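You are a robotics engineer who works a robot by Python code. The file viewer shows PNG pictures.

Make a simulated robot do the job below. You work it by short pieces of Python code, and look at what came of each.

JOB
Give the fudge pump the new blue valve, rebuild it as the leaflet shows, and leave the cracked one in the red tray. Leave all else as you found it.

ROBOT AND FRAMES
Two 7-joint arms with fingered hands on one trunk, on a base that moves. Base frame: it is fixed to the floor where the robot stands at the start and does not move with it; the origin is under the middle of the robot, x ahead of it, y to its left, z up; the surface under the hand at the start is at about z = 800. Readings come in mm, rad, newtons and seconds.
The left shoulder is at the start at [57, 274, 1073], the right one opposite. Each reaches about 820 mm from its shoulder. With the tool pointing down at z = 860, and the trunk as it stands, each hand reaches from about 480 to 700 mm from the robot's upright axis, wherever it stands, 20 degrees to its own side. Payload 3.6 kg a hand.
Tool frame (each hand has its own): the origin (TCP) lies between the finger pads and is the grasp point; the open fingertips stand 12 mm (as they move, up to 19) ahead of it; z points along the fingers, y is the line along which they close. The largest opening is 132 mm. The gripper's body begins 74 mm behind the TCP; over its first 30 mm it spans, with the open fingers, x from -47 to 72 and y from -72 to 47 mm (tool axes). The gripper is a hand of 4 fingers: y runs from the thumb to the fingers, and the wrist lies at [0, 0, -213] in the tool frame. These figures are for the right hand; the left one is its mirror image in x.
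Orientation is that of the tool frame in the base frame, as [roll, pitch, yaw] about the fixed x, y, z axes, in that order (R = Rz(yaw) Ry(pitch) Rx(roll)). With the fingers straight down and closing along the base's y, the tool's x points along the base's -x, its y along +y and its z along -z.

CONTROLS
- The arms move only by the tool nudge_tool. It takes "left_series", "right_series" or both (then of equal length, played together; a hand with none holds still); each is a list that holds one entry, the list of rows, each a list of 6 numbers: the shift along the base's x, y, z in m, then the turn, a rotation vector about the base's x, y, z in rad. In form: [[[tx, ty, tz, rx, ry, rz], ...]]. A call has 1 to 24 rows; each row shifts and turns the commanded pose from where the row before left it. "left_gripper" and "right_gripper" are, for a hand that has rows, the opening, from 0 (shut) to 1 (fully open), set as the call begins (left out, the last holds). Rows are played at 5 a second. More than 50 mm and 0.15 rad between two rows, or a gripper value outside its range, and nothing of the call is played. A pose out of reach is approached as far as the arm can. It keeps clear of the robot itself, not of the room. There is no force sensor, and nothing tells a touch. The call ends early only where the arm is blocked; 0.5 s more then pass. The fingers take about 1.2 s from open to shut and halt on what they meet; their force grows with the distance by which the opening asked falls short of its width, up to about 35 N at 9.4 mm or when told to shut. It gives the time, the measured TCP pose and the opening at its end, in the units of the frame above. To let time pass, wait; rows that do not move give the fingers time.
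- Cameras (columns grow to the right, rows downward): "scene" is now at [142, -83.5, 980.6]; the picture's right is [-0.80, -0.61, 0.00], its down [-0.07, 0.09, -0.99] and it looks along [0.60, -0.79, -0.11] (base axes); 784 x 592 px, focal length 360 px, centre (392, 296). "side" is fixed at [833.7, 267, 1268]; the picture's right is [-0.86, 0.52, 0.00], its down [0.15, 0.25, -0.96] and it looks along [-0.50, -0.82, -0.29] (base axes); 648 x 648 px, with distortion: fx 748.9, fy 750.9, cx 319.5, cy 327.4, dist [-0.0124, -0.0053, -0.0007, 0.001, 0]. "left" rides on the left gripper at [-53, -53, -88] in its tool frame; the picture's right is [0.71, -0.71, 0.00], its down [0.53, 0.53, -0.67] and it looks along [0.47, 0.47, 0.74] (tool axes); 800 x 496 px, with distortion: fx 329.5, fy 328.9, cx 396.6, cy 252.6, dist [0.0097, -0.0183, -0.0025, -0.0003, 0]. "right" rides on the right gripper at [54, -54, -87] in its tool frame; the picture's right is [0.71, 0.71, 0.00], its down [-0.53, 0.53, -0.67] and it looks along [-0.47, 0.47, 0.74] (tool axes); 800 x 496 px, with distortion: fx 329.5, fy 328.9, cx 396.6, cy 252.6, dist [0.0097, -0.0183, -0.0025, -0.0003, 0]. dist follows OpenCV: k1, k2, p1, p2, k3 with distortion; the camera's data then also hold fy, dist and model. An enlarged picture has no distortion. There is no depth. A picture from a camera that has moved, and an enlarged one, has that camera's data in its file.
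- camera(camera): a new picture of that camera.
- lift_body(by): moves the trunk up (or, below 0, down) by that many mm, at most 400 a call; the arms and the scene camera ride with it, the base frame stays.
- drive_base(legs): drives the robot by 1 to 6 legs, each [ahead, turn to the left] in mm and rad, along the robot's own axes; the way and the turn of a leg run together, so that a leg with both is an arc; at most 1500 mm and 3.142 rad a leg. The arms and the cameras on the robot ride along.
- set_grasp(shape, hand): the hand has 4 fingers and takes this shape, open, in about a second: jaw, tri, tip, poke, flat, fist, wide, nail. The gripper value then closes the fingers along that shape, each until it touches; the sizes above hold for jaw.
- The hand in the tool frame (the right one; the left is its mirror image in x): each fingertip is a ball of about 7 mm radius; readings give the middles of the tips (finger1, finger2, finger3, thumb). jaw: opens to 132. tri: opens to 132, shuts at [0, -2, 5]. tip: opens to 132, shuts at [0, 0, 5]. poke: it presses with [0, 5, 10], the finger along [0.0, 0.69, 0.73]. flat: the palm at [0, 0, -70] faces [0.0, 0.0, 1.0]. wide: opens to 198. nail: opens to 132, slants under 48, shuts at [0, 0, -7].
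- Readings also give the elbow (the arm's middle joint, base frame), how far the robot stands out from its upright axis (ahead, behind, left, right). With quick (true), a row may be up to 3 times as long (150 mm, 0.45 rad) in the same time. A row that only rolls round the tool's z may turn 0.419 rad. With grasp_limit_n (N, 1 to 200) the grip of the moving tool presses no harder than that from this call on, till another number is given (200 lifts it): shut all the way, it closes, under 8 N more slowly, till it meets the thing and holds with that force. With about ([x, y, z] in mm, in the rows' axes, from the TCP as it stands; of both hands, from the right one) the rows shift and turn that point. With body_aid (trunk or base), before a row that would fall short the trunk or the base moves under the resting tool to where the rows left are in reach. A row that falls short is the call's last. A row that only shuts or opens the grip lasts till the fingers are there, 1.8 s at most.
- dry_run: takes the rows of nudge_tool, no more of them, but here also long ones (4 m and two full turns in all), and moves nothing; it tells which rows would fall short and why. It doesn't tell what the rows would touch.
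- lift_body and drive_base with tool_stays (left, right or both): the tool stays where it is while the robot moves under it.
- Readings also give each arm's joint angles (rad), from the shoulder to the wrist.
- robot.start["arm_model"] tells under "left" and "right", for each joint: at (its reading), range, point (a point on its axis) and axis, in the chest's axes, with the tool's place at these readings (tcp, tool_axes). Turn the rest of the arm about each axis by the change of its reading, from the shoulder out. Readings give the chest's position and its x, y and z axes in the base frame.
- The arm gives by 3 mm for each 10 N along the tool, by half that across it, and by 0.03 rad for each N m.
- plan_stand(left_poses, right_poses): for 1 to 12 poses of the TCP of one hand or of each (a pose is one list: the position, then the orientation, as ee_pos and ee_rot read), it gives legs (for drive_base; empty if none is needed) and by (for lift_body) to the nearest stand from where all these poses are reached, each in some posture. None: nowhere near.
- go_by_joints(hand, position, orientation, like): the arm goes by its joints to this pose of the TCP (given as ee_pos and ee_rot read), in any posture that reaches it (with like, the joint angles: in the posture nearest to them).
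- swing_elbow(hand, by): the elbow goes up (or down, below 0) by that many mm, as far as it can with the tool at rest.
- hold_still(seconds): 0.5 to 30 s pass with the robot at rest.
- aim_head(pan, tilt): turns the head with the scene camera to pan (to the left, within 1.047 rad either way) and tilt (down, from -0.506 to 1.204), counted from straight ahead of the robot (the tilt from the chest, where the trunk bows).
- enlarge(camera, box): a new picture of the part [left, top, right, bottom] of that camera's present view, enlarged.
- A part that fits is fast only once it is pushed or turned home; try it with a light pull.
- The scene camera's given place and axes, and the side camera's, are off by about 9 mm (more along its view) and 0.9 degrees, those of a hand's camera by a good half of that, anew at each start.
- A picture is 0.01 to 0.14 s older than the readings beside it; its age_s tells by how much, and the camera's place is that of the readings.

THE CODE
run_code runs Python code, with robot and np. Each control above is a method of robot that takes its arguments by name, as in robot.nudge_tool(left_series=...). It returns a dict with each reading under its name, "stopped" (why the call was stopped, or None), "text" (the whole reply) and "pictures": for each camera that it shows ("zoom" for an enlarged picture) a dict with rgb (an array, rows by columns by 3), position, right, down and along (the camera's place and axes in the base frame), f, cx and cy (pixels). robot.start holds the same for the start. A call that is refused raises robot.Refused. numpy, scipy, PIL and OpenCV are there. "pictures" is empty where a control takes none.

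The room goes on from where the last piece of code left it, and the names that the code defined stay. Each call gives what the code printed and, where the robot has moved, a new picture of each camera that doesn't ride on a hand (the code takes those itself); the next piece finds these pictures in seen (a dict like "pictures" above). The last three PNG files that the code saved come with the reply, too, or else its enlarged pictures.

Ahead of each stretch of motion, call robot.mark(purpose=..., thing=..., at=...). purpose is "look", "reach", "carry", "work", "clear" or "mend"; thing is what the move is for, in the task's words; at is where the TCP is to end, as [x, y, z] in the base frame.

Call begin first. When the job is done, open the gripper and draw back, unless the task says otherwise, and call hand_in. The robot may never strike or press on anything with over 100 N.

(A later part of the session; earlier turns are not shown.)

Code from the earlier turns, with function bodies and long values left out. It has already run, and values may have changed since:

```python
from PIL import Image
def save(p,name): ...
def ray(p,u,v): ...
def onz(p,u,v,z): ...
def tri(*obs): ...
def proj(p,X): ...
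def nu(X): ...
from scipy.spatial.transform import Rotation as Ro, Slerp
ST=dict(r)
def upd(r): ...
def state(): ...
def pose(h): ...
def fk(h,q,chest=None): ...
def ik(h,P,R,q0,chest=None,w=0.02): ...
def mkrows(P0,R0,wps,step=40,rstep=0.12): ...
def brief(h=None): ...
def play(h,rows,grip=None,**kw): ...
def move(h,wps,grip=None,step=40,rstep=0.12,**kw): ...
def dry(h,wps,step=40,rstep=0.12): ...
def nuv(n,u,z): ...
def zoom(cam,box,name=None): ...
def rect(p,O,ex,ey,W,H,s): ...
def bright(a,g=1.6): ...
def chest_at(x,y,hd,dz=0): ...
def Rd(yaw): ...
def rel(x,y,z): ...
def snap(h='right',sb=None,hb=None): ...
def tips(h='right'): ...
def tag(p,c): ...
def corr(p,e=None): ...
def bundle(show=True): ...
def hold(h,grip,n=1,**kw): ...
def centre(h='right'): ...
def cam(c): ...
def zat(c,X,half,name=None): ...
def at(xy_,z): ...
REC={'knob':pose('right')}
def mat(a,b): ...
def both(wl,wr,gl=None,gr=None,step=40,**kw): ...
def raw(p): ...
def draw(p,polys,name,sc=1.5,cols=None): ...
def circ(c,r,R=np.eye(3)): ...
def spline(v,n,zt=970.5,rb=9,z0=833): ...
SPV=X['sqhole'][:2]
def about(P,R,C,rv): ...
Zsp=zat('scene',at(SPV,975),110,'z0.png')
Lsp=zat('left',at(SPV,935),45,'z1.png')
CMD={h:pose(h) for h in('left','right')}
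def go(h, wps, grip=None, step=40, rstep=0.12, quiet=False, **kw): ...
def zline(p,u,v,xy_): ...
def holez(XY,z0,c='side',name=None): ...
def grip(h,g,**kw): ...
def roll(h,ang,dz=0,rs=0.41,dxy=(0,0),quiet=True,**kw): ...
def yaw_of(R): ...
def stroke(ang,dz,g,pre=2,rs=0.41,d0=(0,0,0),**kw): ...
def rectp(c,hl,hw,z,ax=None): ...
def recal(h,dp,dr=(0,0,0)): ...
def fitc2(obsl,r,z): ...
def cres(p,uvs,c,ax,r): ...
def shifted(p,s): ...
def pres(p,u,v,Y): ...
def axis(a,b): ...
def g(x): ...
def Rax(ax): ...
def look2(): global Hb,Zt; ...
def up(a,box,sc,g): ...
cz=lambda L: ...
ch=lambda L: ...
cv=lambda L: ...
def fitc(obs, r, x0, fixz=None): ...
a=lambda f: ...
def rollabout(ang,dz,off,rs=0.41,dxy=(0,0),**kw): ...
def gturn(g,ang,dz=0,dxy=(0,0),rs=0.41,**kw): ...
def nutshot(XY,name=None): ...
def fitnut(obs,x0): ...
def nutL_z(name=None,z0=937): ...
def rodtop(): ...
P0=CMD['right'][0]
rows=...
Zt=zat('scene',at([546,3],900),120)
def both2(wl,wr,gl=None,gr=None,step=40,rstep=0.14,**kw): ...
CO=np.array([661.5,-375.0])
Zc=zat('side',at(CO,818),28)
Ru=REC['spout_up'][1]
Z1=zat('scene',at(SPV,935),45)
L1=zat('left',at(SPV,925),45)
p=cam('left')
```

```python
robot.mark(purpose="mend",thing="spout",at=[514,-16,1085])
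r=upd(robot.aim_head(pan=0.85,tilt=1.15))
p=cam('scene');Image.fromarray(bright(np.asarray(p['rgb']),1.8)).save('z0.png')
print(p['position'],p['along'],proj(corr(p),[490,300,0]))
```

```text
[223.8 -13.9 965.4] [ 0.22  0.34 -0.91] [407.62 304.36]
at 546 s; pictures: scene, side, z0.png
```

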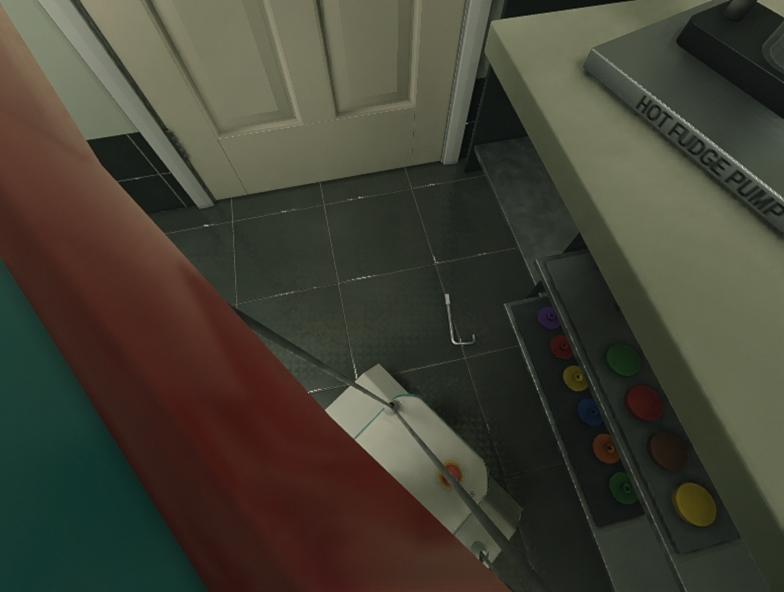

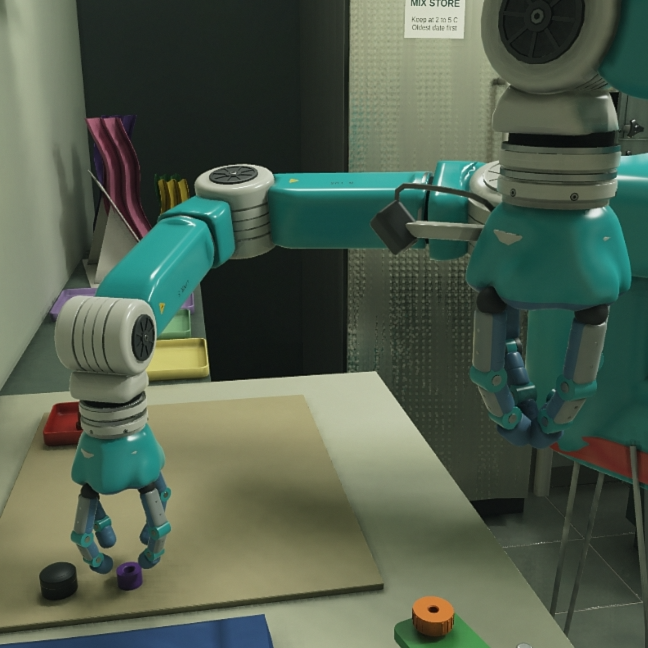

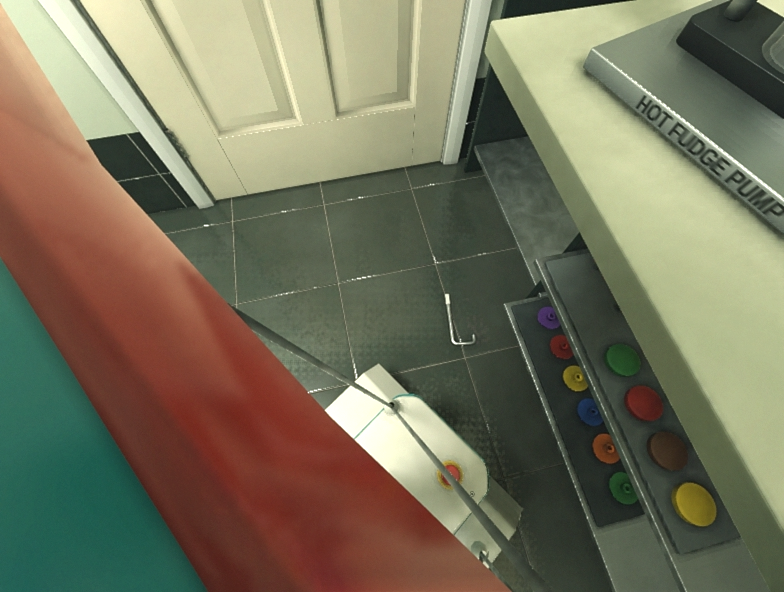

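```python
F0=corr(tag(cam('scene'),'scene')) if 'cam' not in cam('scene') else corr(cam('scene'))
Zf=corr(tag(zoom('scene',[400,275,520,365],'z0.png'),'scene'));Image.fromarray(bright(np.asarray(Zf['rgb']),1.8)).save('z0.png')
for n,(u,v),z in [('foot',(447,294),5),('bend1',(453,343),5),('bend2',(474,343),5),('nozzle',(473,335),5),('table corner',(492,20),800),('table edge',(784,530),800),('table left edge',(680,0),800),
   ('door L',(214,203),0),('door R',(445,162),0),('leg',(467,170),0),('base corner',(378,364),150),('base c2',(522,510),150)]:
    print(n,onz(F0,u,v,z).round(0))
print(robot.start['text'][:3000] if 'text' in robot.start else robot.start.keys())
print({k:v for k,v in ST.items() if k not in ('pictures','text')})
```

```text
foot [604. 261.   5.]
bend1 [527. 132.   5.]
bend2 [575. 100.   5.]
nozzle [588. 120.   5.]
table corner [466. 199. 800.]
table edge [ 340. -128.  800.]
table left edge [611. 134. 800.]
door L [160. 967.   0.]
door R [915. 679.   0.]
leg [956. 606.   0.]
base corner [307. 166. 150.]
base c2 [ 385. -236.  150.]
time: 0.0
left_ee_pos: [413.8, -69.0, 1047.2]
left_ee_rot: [-3.14, 0.0, 3.141]
left_opening: 131.5
left_shape: jaw
left_fingertips: [[-73.8, -0.5, 5.3], [0.6, 72.7, 4.6], [73.4, -0.2, 5.0], [0.5, -72.4, 5.2]]
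left_joint angles: [1.983, 0.26, -1.037, 1.194, -1.354, 1.868, -0.147]
left_elbow: [346.5, 196.2, 1172.2]
right_ee_pos: [305.7, -373.9, 1013.0]
right_ee_rot: [-3.14, -0.001, -3.141]
right_opening: 131.9
right_shape: jaw
right_fingertips: [[72.2, 0.2, 4.6], [0.5, 72.6, 5.2], [-72.1, -0.3, 4.2], [0.1, -73.2, 5.0]]
right_joint angles: [0.969, 1.709, -0.302, 2.218, -1.063, 1.871, 2.505]
right_elbow: [124.6, -575.3, 1130.7]
trunk travel left (down, up): [-325.0, 351.0]
robot x, y, heading: [0.3, -2.8, -0.003]
stands out: [494.0, 250.0, 348.0, 645.0]
chest position: [16.4, 0.5, 1047.7]
chest axes: [[0.9969, 0.0, -0.0787], [0.0, 1.0, 0.0001], [0.0787, -0.0001, 0.9969]]
head pan, tilt: [-0.92, 0.112]
{'stopped': None, 'time': 545.7, 'left_ee_pos': [514.2, -16.0, 1085.1], 'left_ee_rot': [-3.124, -0.006, 3.001], 'left_opening': 0.0, 'left_shape': 'jaw', 'left_fingertips': [[-6.5, -0.4, 4.6], [-0.1, 3.8, 6.0], [7.0, 0.1, 6.6], [-0.2, -3.2, 6.1]], 'left_joint angles': [1.873, 0.473, -1.178, 1.485, -1.267, 1.707, -0.456], 'left_elbow': [399.9, 251.5, 1248.9], 'right_ee_pos': [661.0, -377.6, 848.7], 'right_ee_rot': [3.137, 0.002, -2.72], 'right_opening': 39.1, 'right_shape': 'jaw', 'right_fingertips': [[25.5, 0.2, 5.0], [0.0, 25.9, 5.1], [-26.3, 0.3, 4.6], [0.4, -25.7, 5.2]], 'right_joint angles': [1.169, 1.264, -1.292, 1.625, -1.573, 1.319, 1.948], 'right_elbow': [443.7, -554.6, 1135.8], 'trunk travel left (down, up)': [-404.0, 272.0], 'robot x, y, heading': [116.3, -81.7, 0.191], 'stands out': [541.0, 252.0, 351.0, 600.0], 'chest position': [119.9, -82.1, 1125.4], 'chest axes': [[0.9808, 0.1915, -0.0374], [-0.1916, 0.9815, 0.0], [0.0367, 0.0071, 0.9993]], 'head pan, tilt': [0.799, 1.15], 'taken': '', "left joints allow a turn about the tool's z of": [2.443, -4.363], "right joints allow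 a turn about the tool's z of": [1.047, -4.887], 'cut short': 'leg 1'}
at 546 s; pictures: z0.png
```

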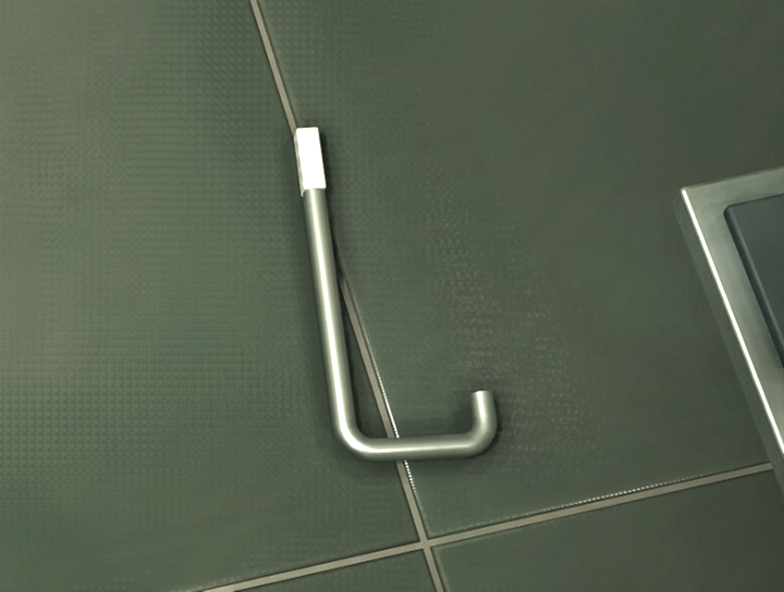

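```python
for hand in ('left','right'):
  for z in (10,40,100,200):
    for yaw in (3.14,):
        try:
            r=robot.plan_stand(**{hand+'_poses':[[580,222,z,3.1416,0,yaw]]})
            print(hand,z,yaw,r['text'][:400].replace('\n',' | '))
        except Exception as e: print(hand,z,'ERR',e)
import json
am=robot.start['arm_model'];print(json.dumps(am['left'])[:2500])
```

```text
left 10 3.14 legs: [[0.0, 1.107], [167.7, 0.0], [0.0, -1.63]] | by: -400.0
left 40 3.14 legs: [[0.0, 1.107], [167.7, 0.0], [0.0, -1.63]] | by: -400.0
left 100 3.14 legs: [[0.0, -0.524]] | by: -400.0
left 200 3.14 legs: [] | by: -400.0
right 10 3.14 legs: [[0.0, 0.983], [540.8, 0.0], [0.0, -0.721]] | by: -400.0
right 40 3.14 legs: [[0.0, 1.052], [604.7, 0.0], [0.0, -1.052]] | by: -400.0
right 100 3.14 legs: [[0.0, 1.19], [403.9, 0.0], [0.0, -1.19]] | by: -400.0
right 200 3.14 legs: [[0.0, 1.326], [309.2, 0.0], [0.0, -1.326]] | by: -400.0
{"at": [1.98304, 0.25918, -1.03638, 1.19433, -1.3549, 1.86715, -0.14696], "range": [[-1.15192, 2.96706], [-0.40143, 2.56563], [-2.56563, 2.56563], [0.03491, 2.51327], [-2.86234, 2.86234], [-2.00713, 2.00713], [-3.00197, 3.00197]], "point": [[19.0, 214.6, 1.4], [37.4, 274.4, 28.3], [123.1, 259.6, 63.1], [316.1, 197.4, 149.3], [354.2, 116.2, 185.3], [377.0, -69.1, 244.5], [381.3, -69.1, 189.7]], "axis": [[0.0002, -0.9554, -0.2955], [-0.4014, -0.2707, 0.875], [-0.9152, 0.1572, -0.3711], [0.3265, -0.2508, -0.9113], [-0.1167, 0.9461, -0.3021], [0.9861, 0.1465, 0.0779], [-0.0787, 0.0, 0.9969]], "slides": [false, false, false, false, false, false, false], "tcp": [393.8, -69.1, 32.3], "tool_axes": [[-0.9969, -0.0001, -0.0787], [-0.0001, 1.0, 0.0], [0.0787, 0.0, -0.9969]]}
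at 546 s; pictures: scene, side
```

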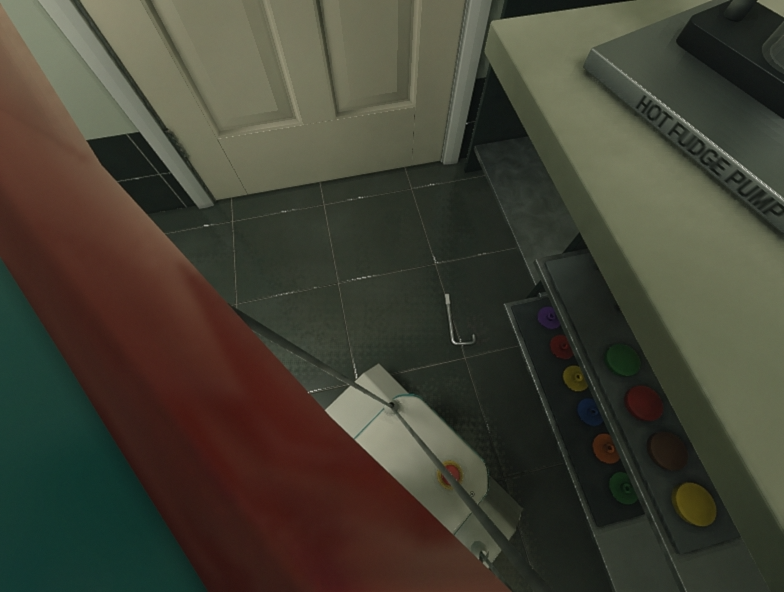

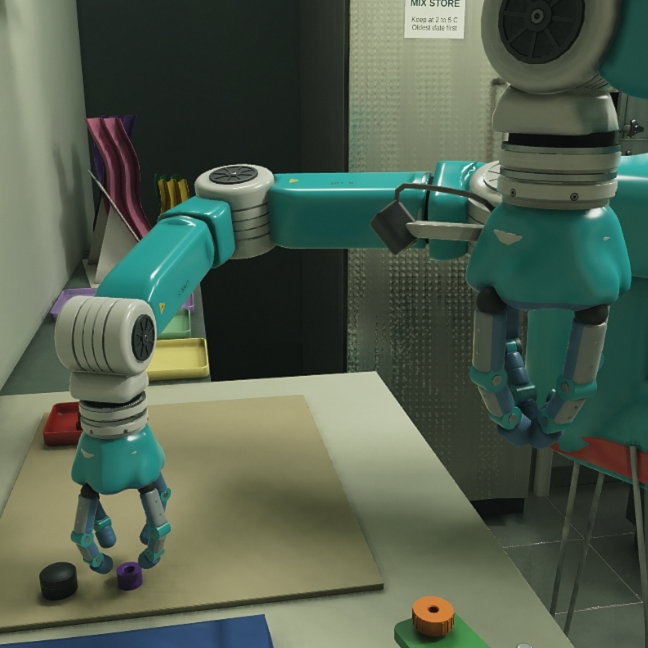

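```python
import time
def B2W(p,st=None):
    x,y,h=ST['robot x, y, heading'] if st is None else st
    return np.array([x+np.cos(h)*p[0]-np.sin(h)*p[1],y+np.sin(h)*p[0]+np.cos(h)*p[1]]+list(p[2:]))
def W2B(p,st=None):
    x,y,h=ST['robot x, y, heading'] if st is None else st
    d=np.array(p[:2])-[x,y]
    return np.array([np.cos(h)*d[0]+np.sin(h)*d[1],-np.sin(h)*d[0]+np.cos(h)*d[1]]+list(p[2:]))
t0=time.time()
xs=[100,200,250,300,350,400,450];ys=[100,200,300,400,450,500,550,600]
print('   ',xs)
for y in ys:
    row=[]
    for x in xs:
        w=B2W([x,y,8])
        try:
            r=robot.plan_stand(left_poses=[[float(w[0]),float(w[1]),8,3.1416,0,3.14]])
            row.append(('OK%d'%r['by']) if r.get('legs')==[] else ' .  ')
        except Exception as e: row.append('E')
    print(y,row,round(time.time()-t0))
    if time.time()-t0>100:break
```

```text
[100, 200, 250, 300, 350, 400, 450]
100 [' .  ', ' .  ', ' .  ', ' .  ', ' .  ', ' .  ', ' .  '] 3
200 [' .  ', ' .  ', ' .  ', ' .  ', ' .  ', ' .  ', ' .  '] 6
300 [' .  ', ' .  ', 'OK-400', 'OK-400', ' .  ', ' .  ', ' .  '] 8
400 [' .  ', 'OK-400', 'OK-400', ' .  ', ' .  ', ' .  ', ' .  '] 11
450 [' .  ', ' .  ', ' .  ', ' .  ', ' .  ', ' .  ', ' .  '] 14
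500 [' .  ', ' .  ', ' .  ', ' .  ', ' .  ', ' .  ', ' .  '] 17
550 [' .  ', ' .  ', ' .  ', ' .  ', ' .  ', ' .  ', ' .  '] 20
600 [' .  ', ' .  ', ' .  ', ' .  ', ' .  ', ' .  ', ' .  '] 22
at 546 s; pictures: scene, side
```

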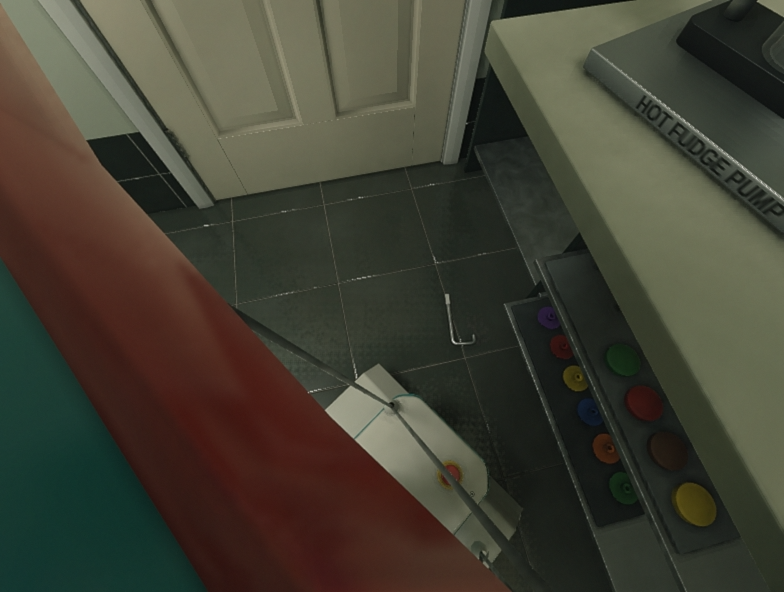

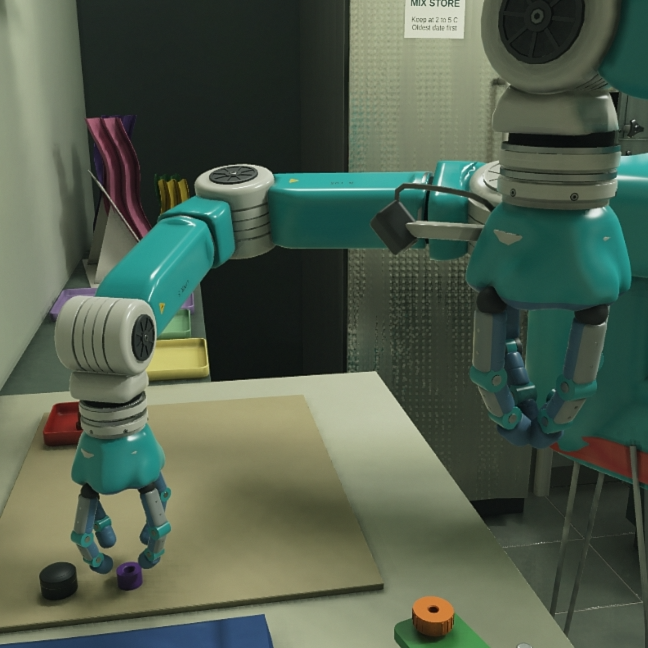

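```python
t0=time.time()
xs=list(range(125,376,25));ys=list(range(225,451,25))
print('   ',' '.join('%3d'%x for x in xs))
for y in ys:
    row=[]
    for x in xs:
        w=B2W([x,y,8])
        r=robot.plan_stand(left_poses=[[float(w[0]),float(w[1]),8,3.1416,0,3.14]])
        row.append(' OK' if r.get('legs')==[] else '  .')
    print(y,' '.join(row))
print(time.time()-t0)
print(r['text'])
```

```text
125 150 175 200 225 250 275 300 325 350 375
225   .   .   .   .   .   .   .   .   .   .   .
250   .   .   .   .   .   .  OK  OK   .   .   .
275   .   .   .   .  OK  OK  OK  OK   .   .   .
300   .   .   .   .  OK  OK  OK  OK   .   .   .
325  OK  OK  OK  OK  OK  OK  OK  OK   .   .   .
350  OK  OK  OK  OK  OK  OK  OK   .   .   .   .
375  OK  OK  OK  OK  OK  OK  OK   .   .   .   .
400  OK  OK  OK  OK  OK  OK   .   .   .   .   .
425   .  OK  OK  OK   .   .   .   .   .   .   .
450   .   .   .   .   .   .   .   .   .   .   .
41.7303569316864
legs: [[0.0, 1.25], [237.2, 0.0], [0.0, -1.511]]
by: -400.0
at 546 s; pictures: scene, side
```

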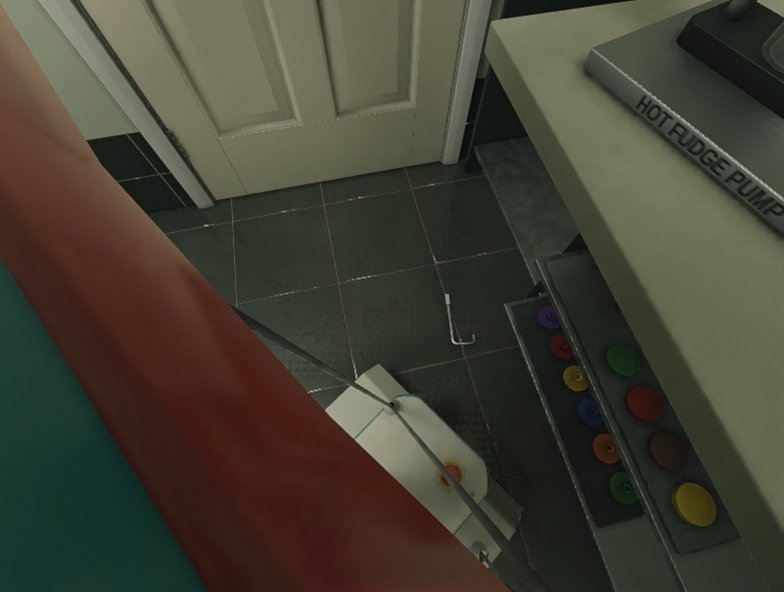

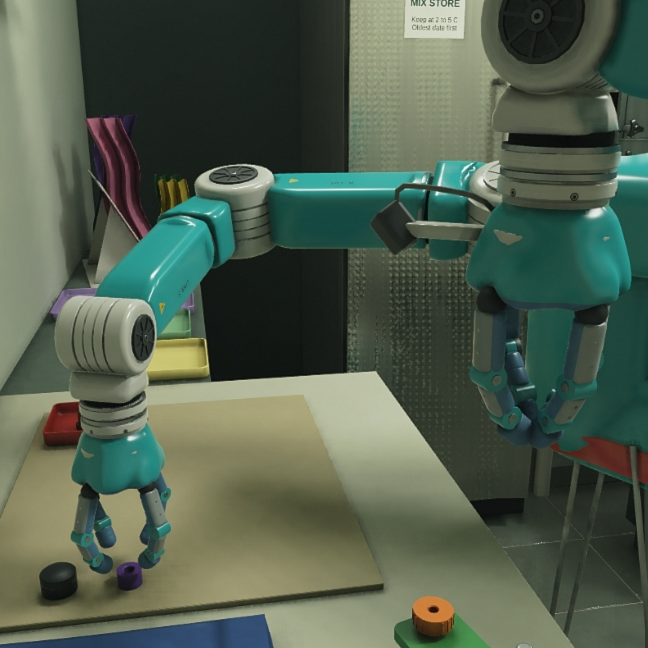

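```python
P,R=pose('left')
for rel in [(320,290),(345,290),(370,290),(395,290),(420,290)]:
    w=B2W([rel[0],rel[1],10]);m=B2W([rel[0],rel[1]+60,900])
    rows=[list((m-P)/1000)+[0,0,0],list((w-m)/1000)+[0,0,0]]
    r=robot.dry_run(left_series=[[[float(x) for x in q] for q in rows]])
    print(rel,r['text'][:600].replace('\n',' | '))
Zs1=corr(tag(zoom('scene',[460,130,700,450],'z0.png'),'scene'));Image.fromarray(bright(np.asarray(Zs1['rgb']),2)).save('z0.png')
print(np.asarray(Zs1['rgb']).shape)
```

```text
(320, 290) left hand would fall short: row 2 (row 2: the arm is stretched; short by 377.0 mm and 0.0 rad; the last pose is in reach with the trunk moved by -400.0 mm; with body_aid the robot looks for a place from which the rows are in reach) | left fingertips at the last pose, as now bent (base frame): [[383.0, 263.0, 5.0], [377.0, 268.0, 4.0], [369.0, 265.0, 4.0], [376.0, 260.0, 4.0]]
(345, 290) left hand would fall short: row 2 (row 2: the arm is stretched; short by 391.0 mm and 0.0 rad; the last pose is in reach with the trunk moved by -400.0 mm; with body_aid the robot looks for a place from which the rows are in reach) | left fingertips at the last pose, as now bent (base frame): [[408.0, 268.0, 5.0], [401.0, 273.0, 4.0], [394.0, 270.0, 4.0], [400.0, 265.0, 4.0]]
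(370, 290) left hand would fall short: row 2 (row 2: the arm is stretched; short by 406.0 mm and 0.0 rad; the last pose is in reach with the trunk moved by -400.0 mm; with body_aid the robot looks for a place from which the rows are in reach) | left fingertips at the last pose, as now bent (base frame): [[432.0, 273.0, 5.0], [426.0, 278.0, 4.0], [418.0, 275.0, 4.0], [425.0, 270.0, 4.0]]
(395, 290) left hand would fall short: row 2 (row 2: the arm is stretched; short by 423.0 mm and 0.0 rad; the last pose is in reach with the trunk moved by -400.0 mm; with body_aid the robot looks for a place from which the rows are in reach) | left fingertips at the last pose, as now bent (base frame): [[457.0, 278.0, 5.0], [450.0, 282.0, 4.0], [443.0, 279.0, 4.0], [449.0, 275.0, 4.0]]
(420, 290) left hand would fall short: row 2 (row 2: the arm is stretched; short by 443.0 mm and 0.0 rad; the last pose is in reach with the trunk moved by -400.0 mm; with body_aid the robot looks for a place from which the rows are in reach) | left fingertips at the last pose, as now bent (base frame): [[481.0, 282.0, 5.0], [475.0, 287.0, 4.0], [467.0, 284.0, 4.0], [474.0, 279.0, 4.0]]
(592, 784, 3)
at 546 s; pictures: scene, side, z0.png
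```

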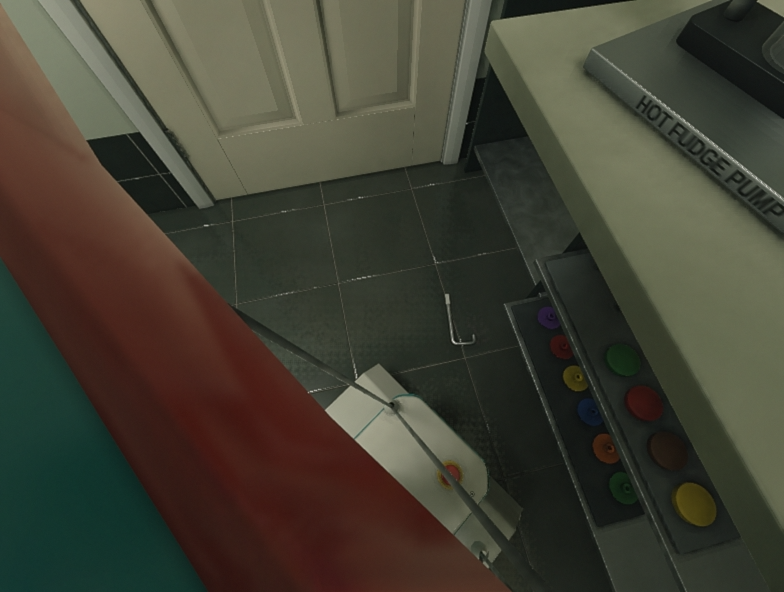

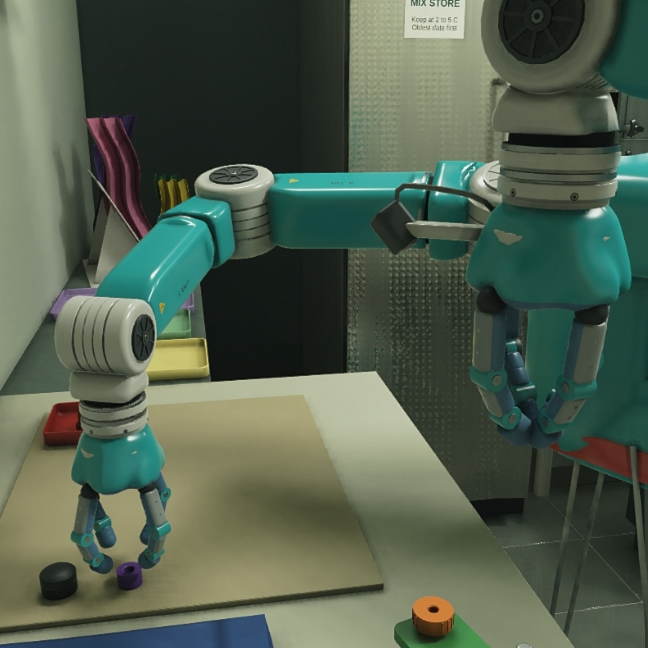

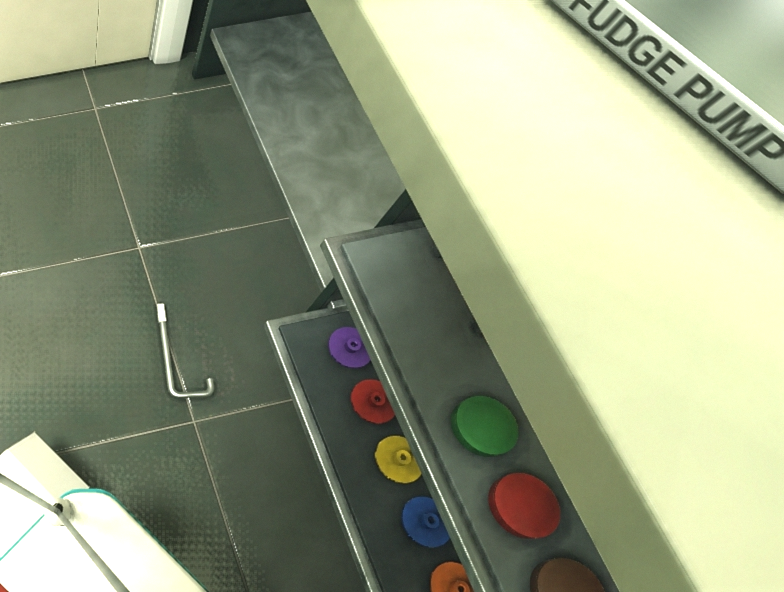

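```python
def reachlow(rel,z=8,rv=(0,0,0)):
    P,R=pose('left')
    w=B2W([rel[0],rel[1],z]);m=B2W([rel[0],rel[1]+60,900])
    rows=[list((m-P)/1000)+[0,0,0],list((w-m)/1000)+list(rv)]
    r=robot.dry_run(left_series=[[[float(x) for x in q] for q in rows]]);t=r['text']
    i=t.find('rad;');return t[i+5:i+150].split('; with body')[0].split(' | ')[0]
for rel in [(440,290),(460,290),(480,290),(500,290),(550,290),(420,200),(420,400),(350,450),(300,500),(200,520)]:
    print(rel,reachlow(rel).replace('\n',' '))
for n,(u,v) in [('low shelf',(504,305)),('up shelf',(536,262))]:
    print(n,[onz(F0,u,v,z).round(0).tolist() for z in (0,150,300,450,600)])
```

```text
(440, 290) the last pose is in reach with the trunk moved by -400.0 mm
(460, 290) the last pose is in reach with the trunk moved by -400.0 mm
(480, 290) no clear posture reaches the last pose from here
(500, 290) no clear posture reaches the last pose from here
(550, 290) no clear posture reaches the last pose from here
(420, 200) the last pose is in reach with the trunk moved by -400.0 mm
(420, 400) the last pose is in reach with the trunk moved by -400.0 mm
(350, 450) the last pose is in reach with the trunk moved by -400.0 mm
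(300, 500) the last pose is in reach with the trunk moved by -400.0 mm
(200, 520) the last pose is in reach with the trunk moved by -400.0 mm
low shelf [[723.0, 142.0, 0.0], [646.0, 116.0, 150.0], [569.0, 91.0, 300.0], [492.0, 66.0, 450.0], [415.0, 41.0, 600.0]]
up shelf [[900.0, 196.0, 0.0], [796.0, 163.0, 150.0], [691.0, 129.0, 300.0], [587.0, 95.0, 450.0], [482.0, 62.0, 600.0]]
at 546 s; pictures: scene, side
```

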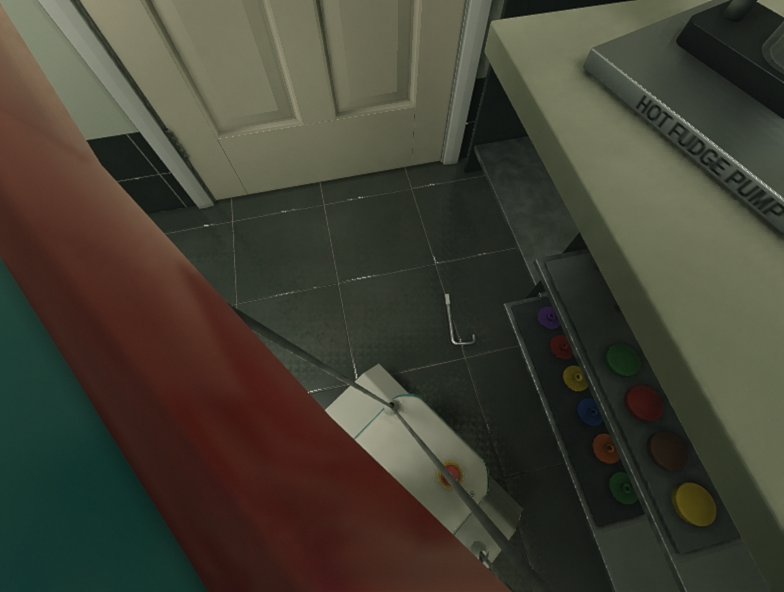

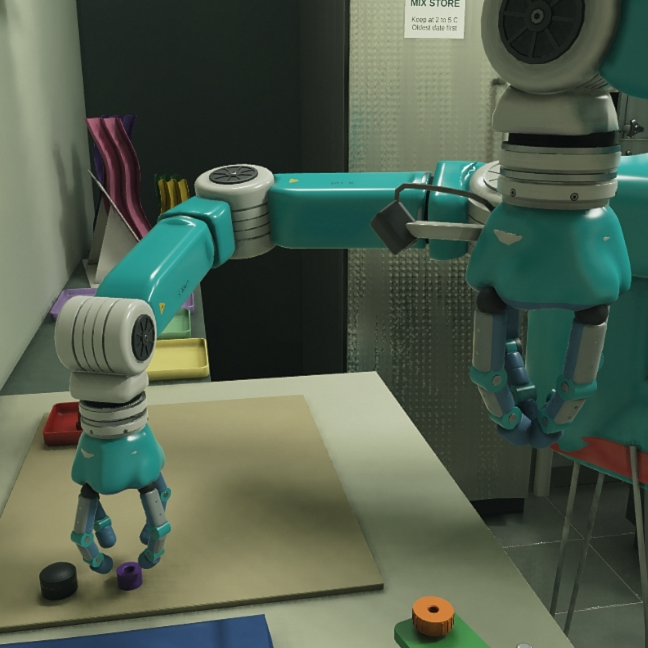

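```python
st0=tuple(ST['robot x, y, heading']);print(st0)
robot.mark(purpose="mend",thing="spout",at=[563,192,12])
hd=st0[2]
wl=[(B2W([400,150,1080]),Rd(-0.14+0.6)),(B2W([330,370,1050]),Rd(-0.14+1.45))]
wr=[(np.array([655,-372,900]),None),(B2W([400,-280,1040]),Rd(1.0))]
rl=mkrows(*CMD['left'],wl,44,0.14);rr=mkrows(*CMD['right'],wr,44,0.14);print(len(rl),len(rr))
print(robot.dry_run(left_series=[rl])['text'][:300]);print(robot.dry_run(right_series=[rr])['text'][:300])
both2(wl,wr,gl=0.36,step=44)
print(ST['left_joint angles'],ST['left_elbow'],ST['stands out'],ST["left joints allow a turn about the tool's z of"])
p=cam('left');Image.fromarray(bright(np.asarray(p['rgb']),1.6)).save('z0.png');LF0=corr(p)
```

```text
(116.3, -81.7, 0.191)
12 7
every row is in reach
left fingertips at the last pose, as now bent (base frame): [[372.0, 349.0, 1046.0], [366.0, 343.0, 1045.0], [369.0, 335.0, 1045.0], [374.0, 341.0, 1045.0]]
every row is in reach
right fingertips at the last pose, as now bent (base frame): [[548.0, -300.0, 1035.0], [539.0, -265.0, 1035.0], [575.0, -257.0, 1035.0], [583.0, -293.0, 1035.0]]
left at [ 366.7  342.3 1052. ] err [-3.4 -1.9  2. ] roterr [-2.  2.  6.] open 46.4 t 548.6
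right at [ 560.6 -280.9 1037. ] err [-1.6 -0.2 -3. ] roterr [ 1.  4. 14.] open 39.1 t 548.6
[1.573, 1.737, -1.182, 2.206, -1.152, 1.637, 0.398] [125.8, 492.5, 1239.1] [453.0, 254.0, 639.0, 581.0] [3.316, -2.618]
at 549 s; pictures: scene, side, z0.png
```

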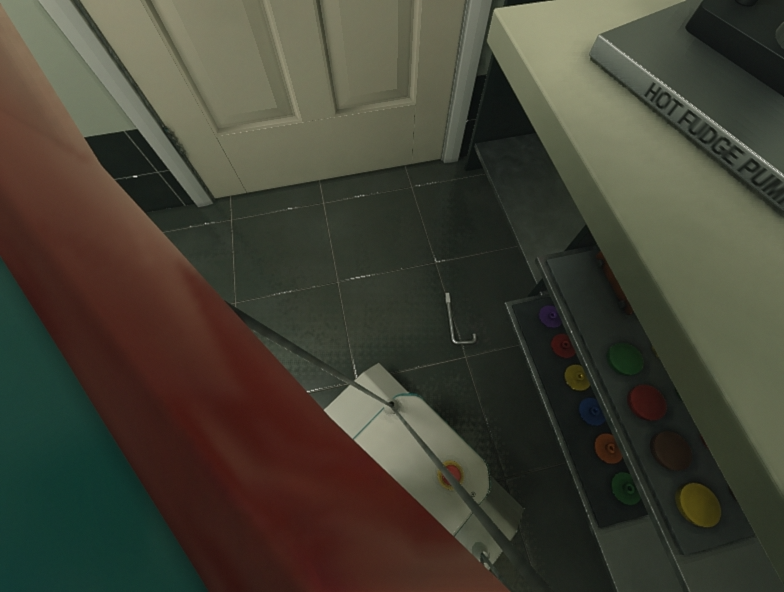

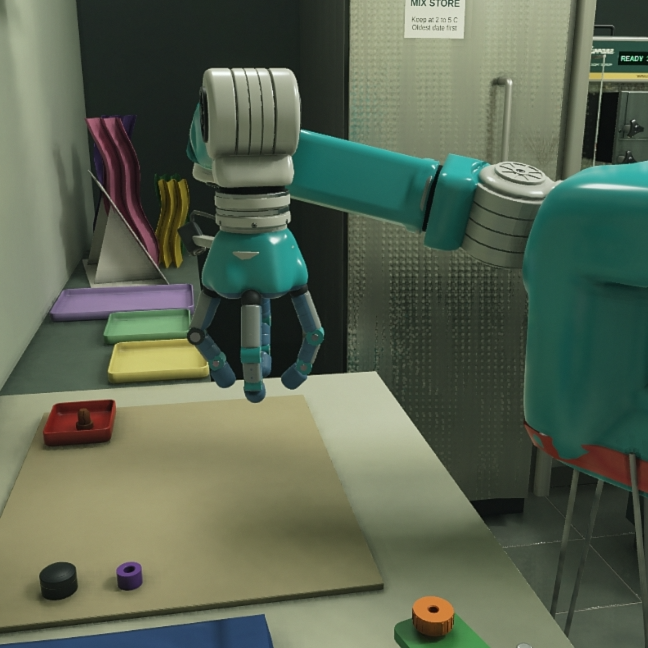

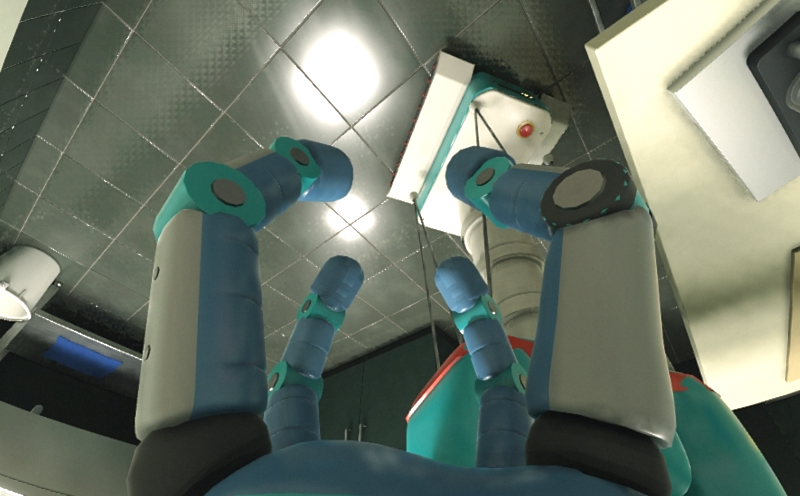

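```python
for n,(u,v),z in [('wall',(105,0),0),('wall',(50,130),0),('wall',(15,230),0),('bucket',(58,275),0),('bucket',(58,275),300),('cab',(330,372),0),('corner',(586,45),800),('edge',(712,405),800)]:
    print(n,onz(LF0,u,v,z).round(0))
print('lowshelf',tri((F0,504,305),(corr(cam('scene')),505,303)))
```

```text
wall [ -56. 1044.    0.]
wall [-583. 1216.    0.]
wall [-1225.  1415.     0.]
bucket [-1471.  1261.     0.]
bucket [-969. 1028.  300.]
cab [-1666.  -305.     0.]
corner [463. 207. 800.]
edge [ 122. -690.  800.]
lowshelf (array([533.2,  80. , 369.2]), [0.3, 0.3])
at 549 s; pictures: none, as the robot has not moved
```

```python
r=upd(robot.drive_base(legs=[[0,-1.74],[-503,0],[0,0.459]]))
print(r['stopped'],ST['robot x, y, heading'],ST['stands out'],ST['time'])
CMD['left']=pose('left');CMD['right']=pose('right')
r=upd(robot.aim_head(pan=0.6,tilt=1.15))
F1=corr(cam('scene'));Image.fromarray(bright(np.asarray(F1['rgb']),1.8)).save('z0.png')
print(proj(F1,[604,261,5]),proj(F1,[527,132,5]),proj(F1,[465,203,800]))
```

```text
None [124.4, 434.3, -1.096] [452.0, 260.0, 639.0, 581.0] 557.8
[348.76 312.21] [401.26 313.99] [379.75  29.02]
at 559 s; pictures: scene, side, z0.png
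```

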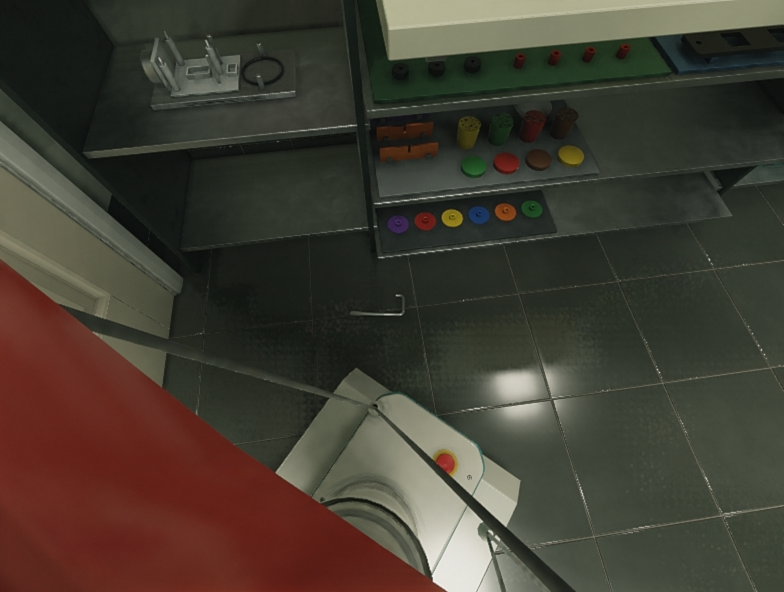

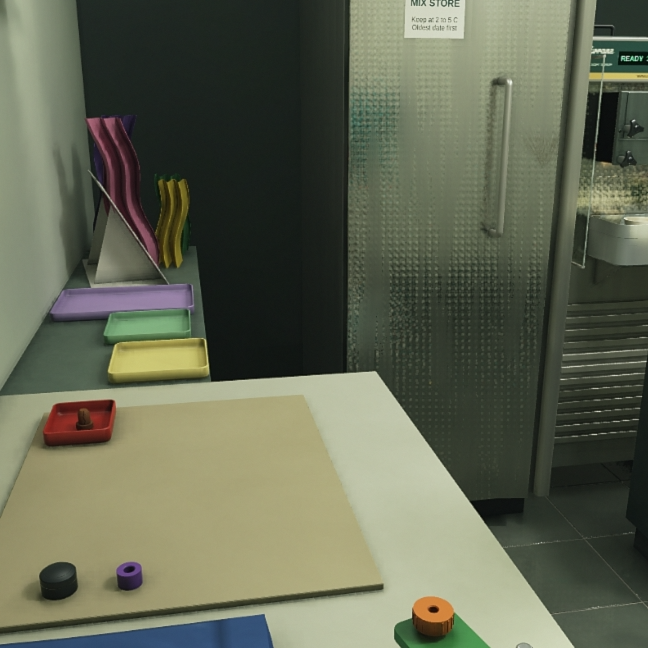

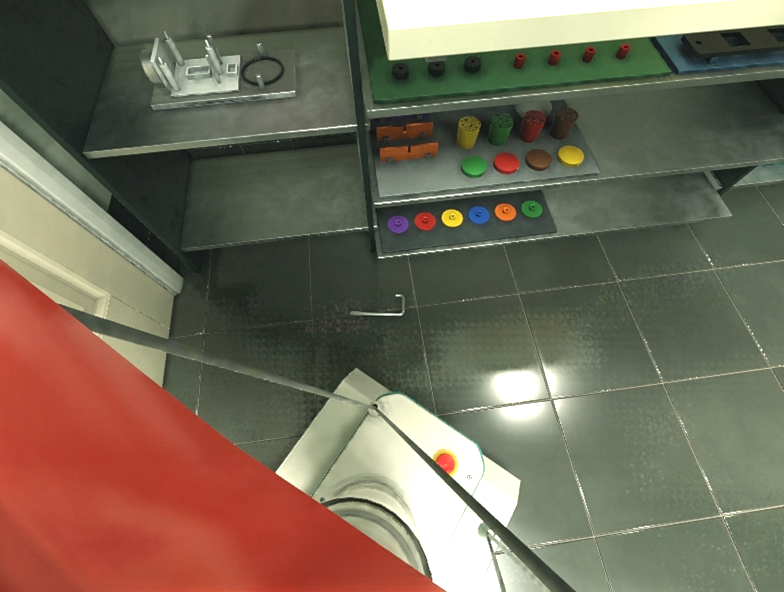

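```python
lo=tri((F0,504,305),(F1,377,256));mi=tri((F0,536,262),(F1,373,202));co=tri((F0,492,20),(F1,387,28))
print(lo,mi,co)
o,d=ray(F1,368,110);print('top shelf z',zline(F1,368,110,mi[0][:2]))
for n,X in (('low',lo[0]),('mid',mi[0]),('corner',co[0])):print(n,W2B(X).round(0))
Zf1=corr(tag(zoom('scene',[320,262,440,352],'z0.png'),'scene'));Image.fromarray(bright(np.asarray(Zf1['rgb']),2.2)).save('z0.png')
print(W2B([604,261,5]).round(0),W2B([527,132,5]).round(0),W2B([563,192,5]).round(0))
print(W2B(pose('left')[0]).round(0),yaw_of(pose('left')[1]),ST['left_joint angles'])
```

```text
(array([676.4, 125.9,  96.6]), [2.9, 2.9]) (array([678.2, 124.3, 323.7]), [2.8, 2.8]) (array([464.5, 197.4, 800.3]), [0.8, 0.8])
top shelf z (555.51, array([-1.06, -2.35]))
low [527. 349.  97.]
mid [530. 350. 324.]
corner [367. 193. 800.]
[374. 347.   5.] [453. 219.   5.] [417. 278.   5.]
[ 330.  365. 1052.] 0.029572875372151808 [1.571, 1.731, -1.176, 2.206, -1.152, 1.639, 0.403]
at 559 s; pictures: z0.png
```

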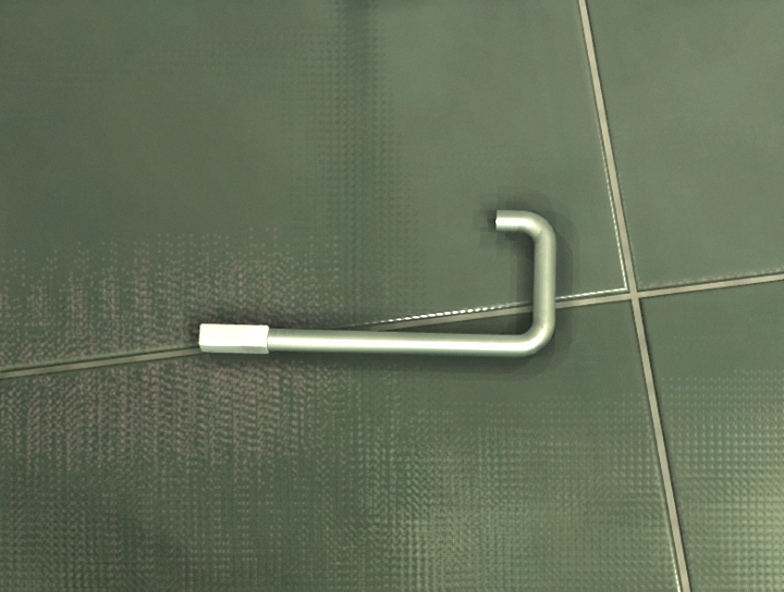

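```python
SF=onz(Zf1,200,338,5);SB=onz(Zf1,544,346,5);SB2=onz(Zf1,546,220,5);SN=onz(Zf1,497,220,5)
print(SF,SB,SB2,SN,np.linalg.norm(SB-SF),np.linalg.norm(SB2-SB))
uf=(SB-SF)/np.linalg.norm(SB-SF);psF=np.arctan2(-uf[1],-uf[0])+np.pi/4;print(uf,psF)
C_=np.array([465,200.]);ex=np.array([0.93,-0.367]);ey=np.array([0.367,0.93])
def CF(p):d=np.array(p[:2])-C_;return np.array([d@ex,d@ey,p[2]]).round(0)
wl=[(B2W([310,420,950]),Rd(0.45)),(B2W([300,430,700]),Rd(1.2)),(B2W([300,420,540]),Rd(psF))]
rl=mkrows(*CMD['left'],wl,44,0.14);print(len(rl),[CF(w[0]) for w in wl])
r=robot.dry_run(left_series=[rl]);print(r['text'][:600]);print(r.keys())
print(CF(ST['left_elbow']),CF(ST['right_elbow']),CF(pose('right')[0]))
```

```text
[598.06 257.99   5.  ] [522.46 127.99   5.  ] [574.68  97.52   5.  ] [585.22 116.72   5.  ] 150.38806906986738 60.46031670720909
[-0.5  -0.86 -0.  ] 1.8294436383984105
15 [array([107., 205., 950.]), array([106., 219., 700.]), array([ 99., 212., 540.])]
every row is in reach
left fingertips at the last pose, as now bent (base frame): [[627.0, 389.0, 534.0], [606.0, 352.0, 534.0], [642.0, 331.0, 534.0], [664.0, 368.0, 534.0]]
dict_keys(['stopped', 'text', 'every row is in reach', 'left fingertips at the last pose, as now bent (base frame)', 'pictures'])
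[  57.  435. 1241.] [-565. -455. 1207.] [-288. -384. 1038.]
at 559 s; pictures: scene, side
```

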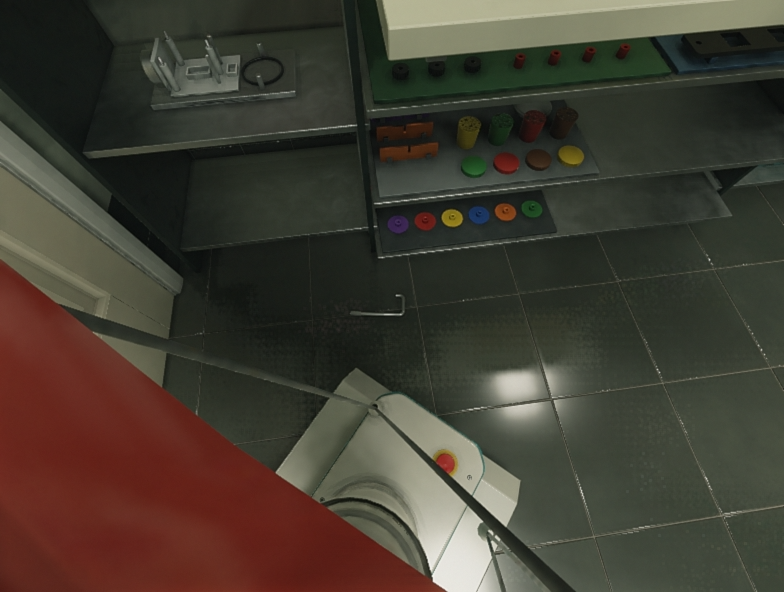

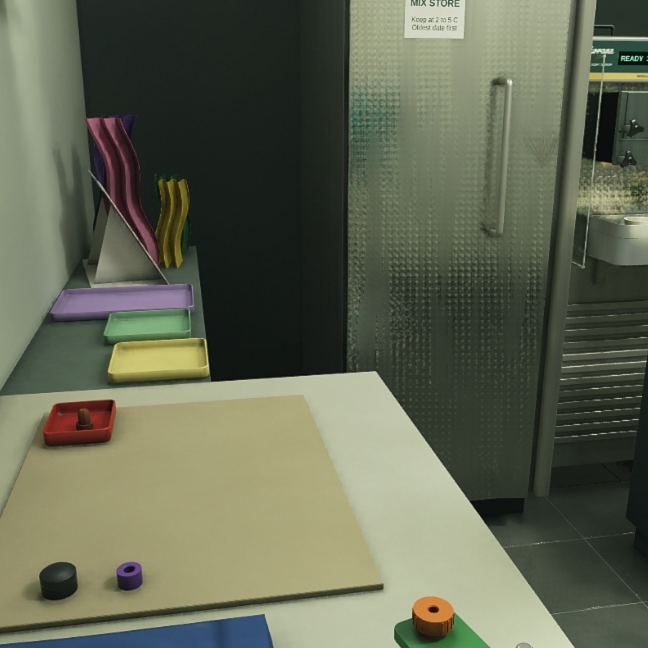

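```python
print('jamb',CF(onz(F1,180,293,0)),'unit',CF(onz(F1,195,272,0)))
go('left',wl,step=44,rstep=0.14)
print('elbow',CF(ST['left_elbow']),ST['left_joint angles'],ST['stands out'],ST['trunk travel left (down, up)'],ST['chest position'])
p=cam('left');Image.fromarray(bright(np.asarray(p['rgb']),1.6)).save('z0.png')
```

```text
jamb [232. 598.   0.] unit [299. 561.   0.]
left at [633.3 357.  540.2] err [-1.9 -3.5  0.2] roterr(mrad) [ 8.  3. -1.] open 46.4 j7 2.204 t 563.1
elbow [ 75. 379. 988.] [0.62, 1.084, -1.555, 1.527, -2.11, 0.682, 2.204] [453.0, 260.0, 600.0, 581.0] [-396.0, 280.0] [124.6, 426.4, 1118.2]
at 563 s; pictures: scene, side, z0.png
```

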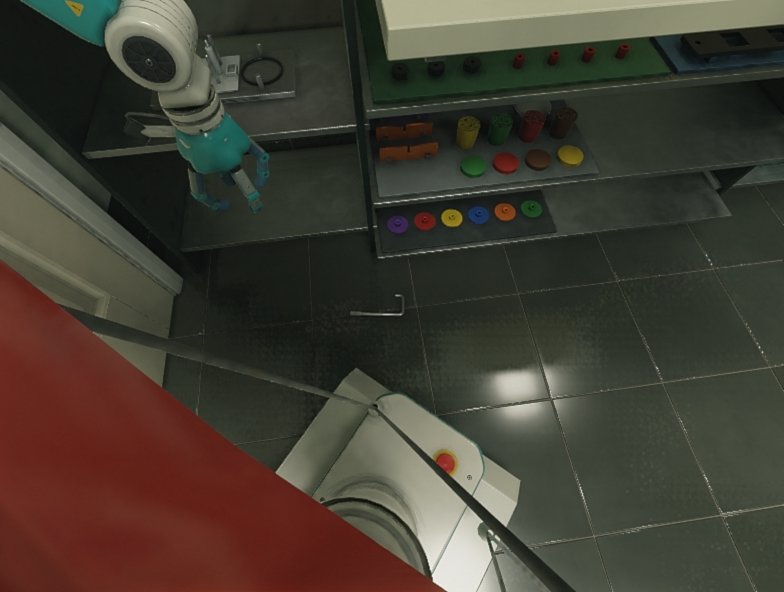

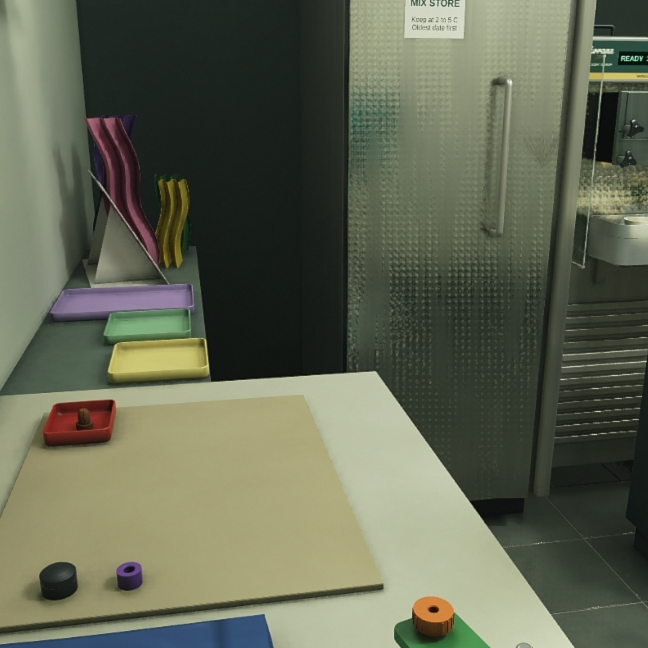

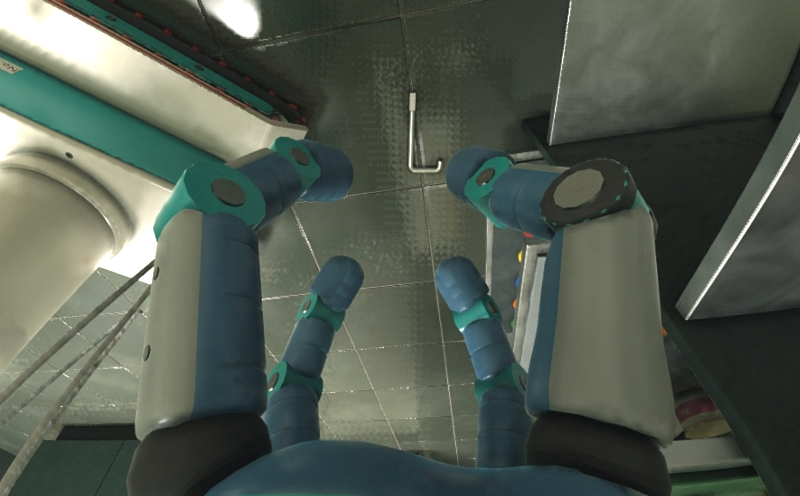

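```python
def body():
    c=np.array(ST['chest position']);A=np.array(ST['chest axes'])
    sh=c+A.T@np.array([37.4,274.4,28.3])
    print('chest',W2B(c).round(0),'tilt',round(float(np.arcsin(-A[0,2])),3),'shoulderL',W2B(sh).round(0),CF(sh),'elbowL',CF(ST['left_elbow']),'L',CF(pose('left')[0]),'R',CF(pose('right')[0]),'out',ST['stands out'],'left',ST['trunk travel left (down, up)'])
r=upd(robot.lift_body(by=-230));print(r['stopped']);body()
CMD['left']=pose('left');CMD['right']=pose('right')
p=cam('right');Image.fromarray(bright(np.asarray(p['rgb']),1.4)).save('z0.png');RF=corr(p)
print(proj(RF,[465,200,800]))
```

```text
None
chest [ 47.  -3. 887.] tilt 0.232 shoulderL [ 90. 272. 906.] [-156.  238.  906.] elbowL [ 32. 423. 704.] L [ 99. 211. 311.] R [-289. -383.  808.] out [452.0, 258.0, 612.0, 594.0] left [-166.0, 510.0]
[406.08 508.27]
at 567 s; pictures: scene, side, z0.png
```

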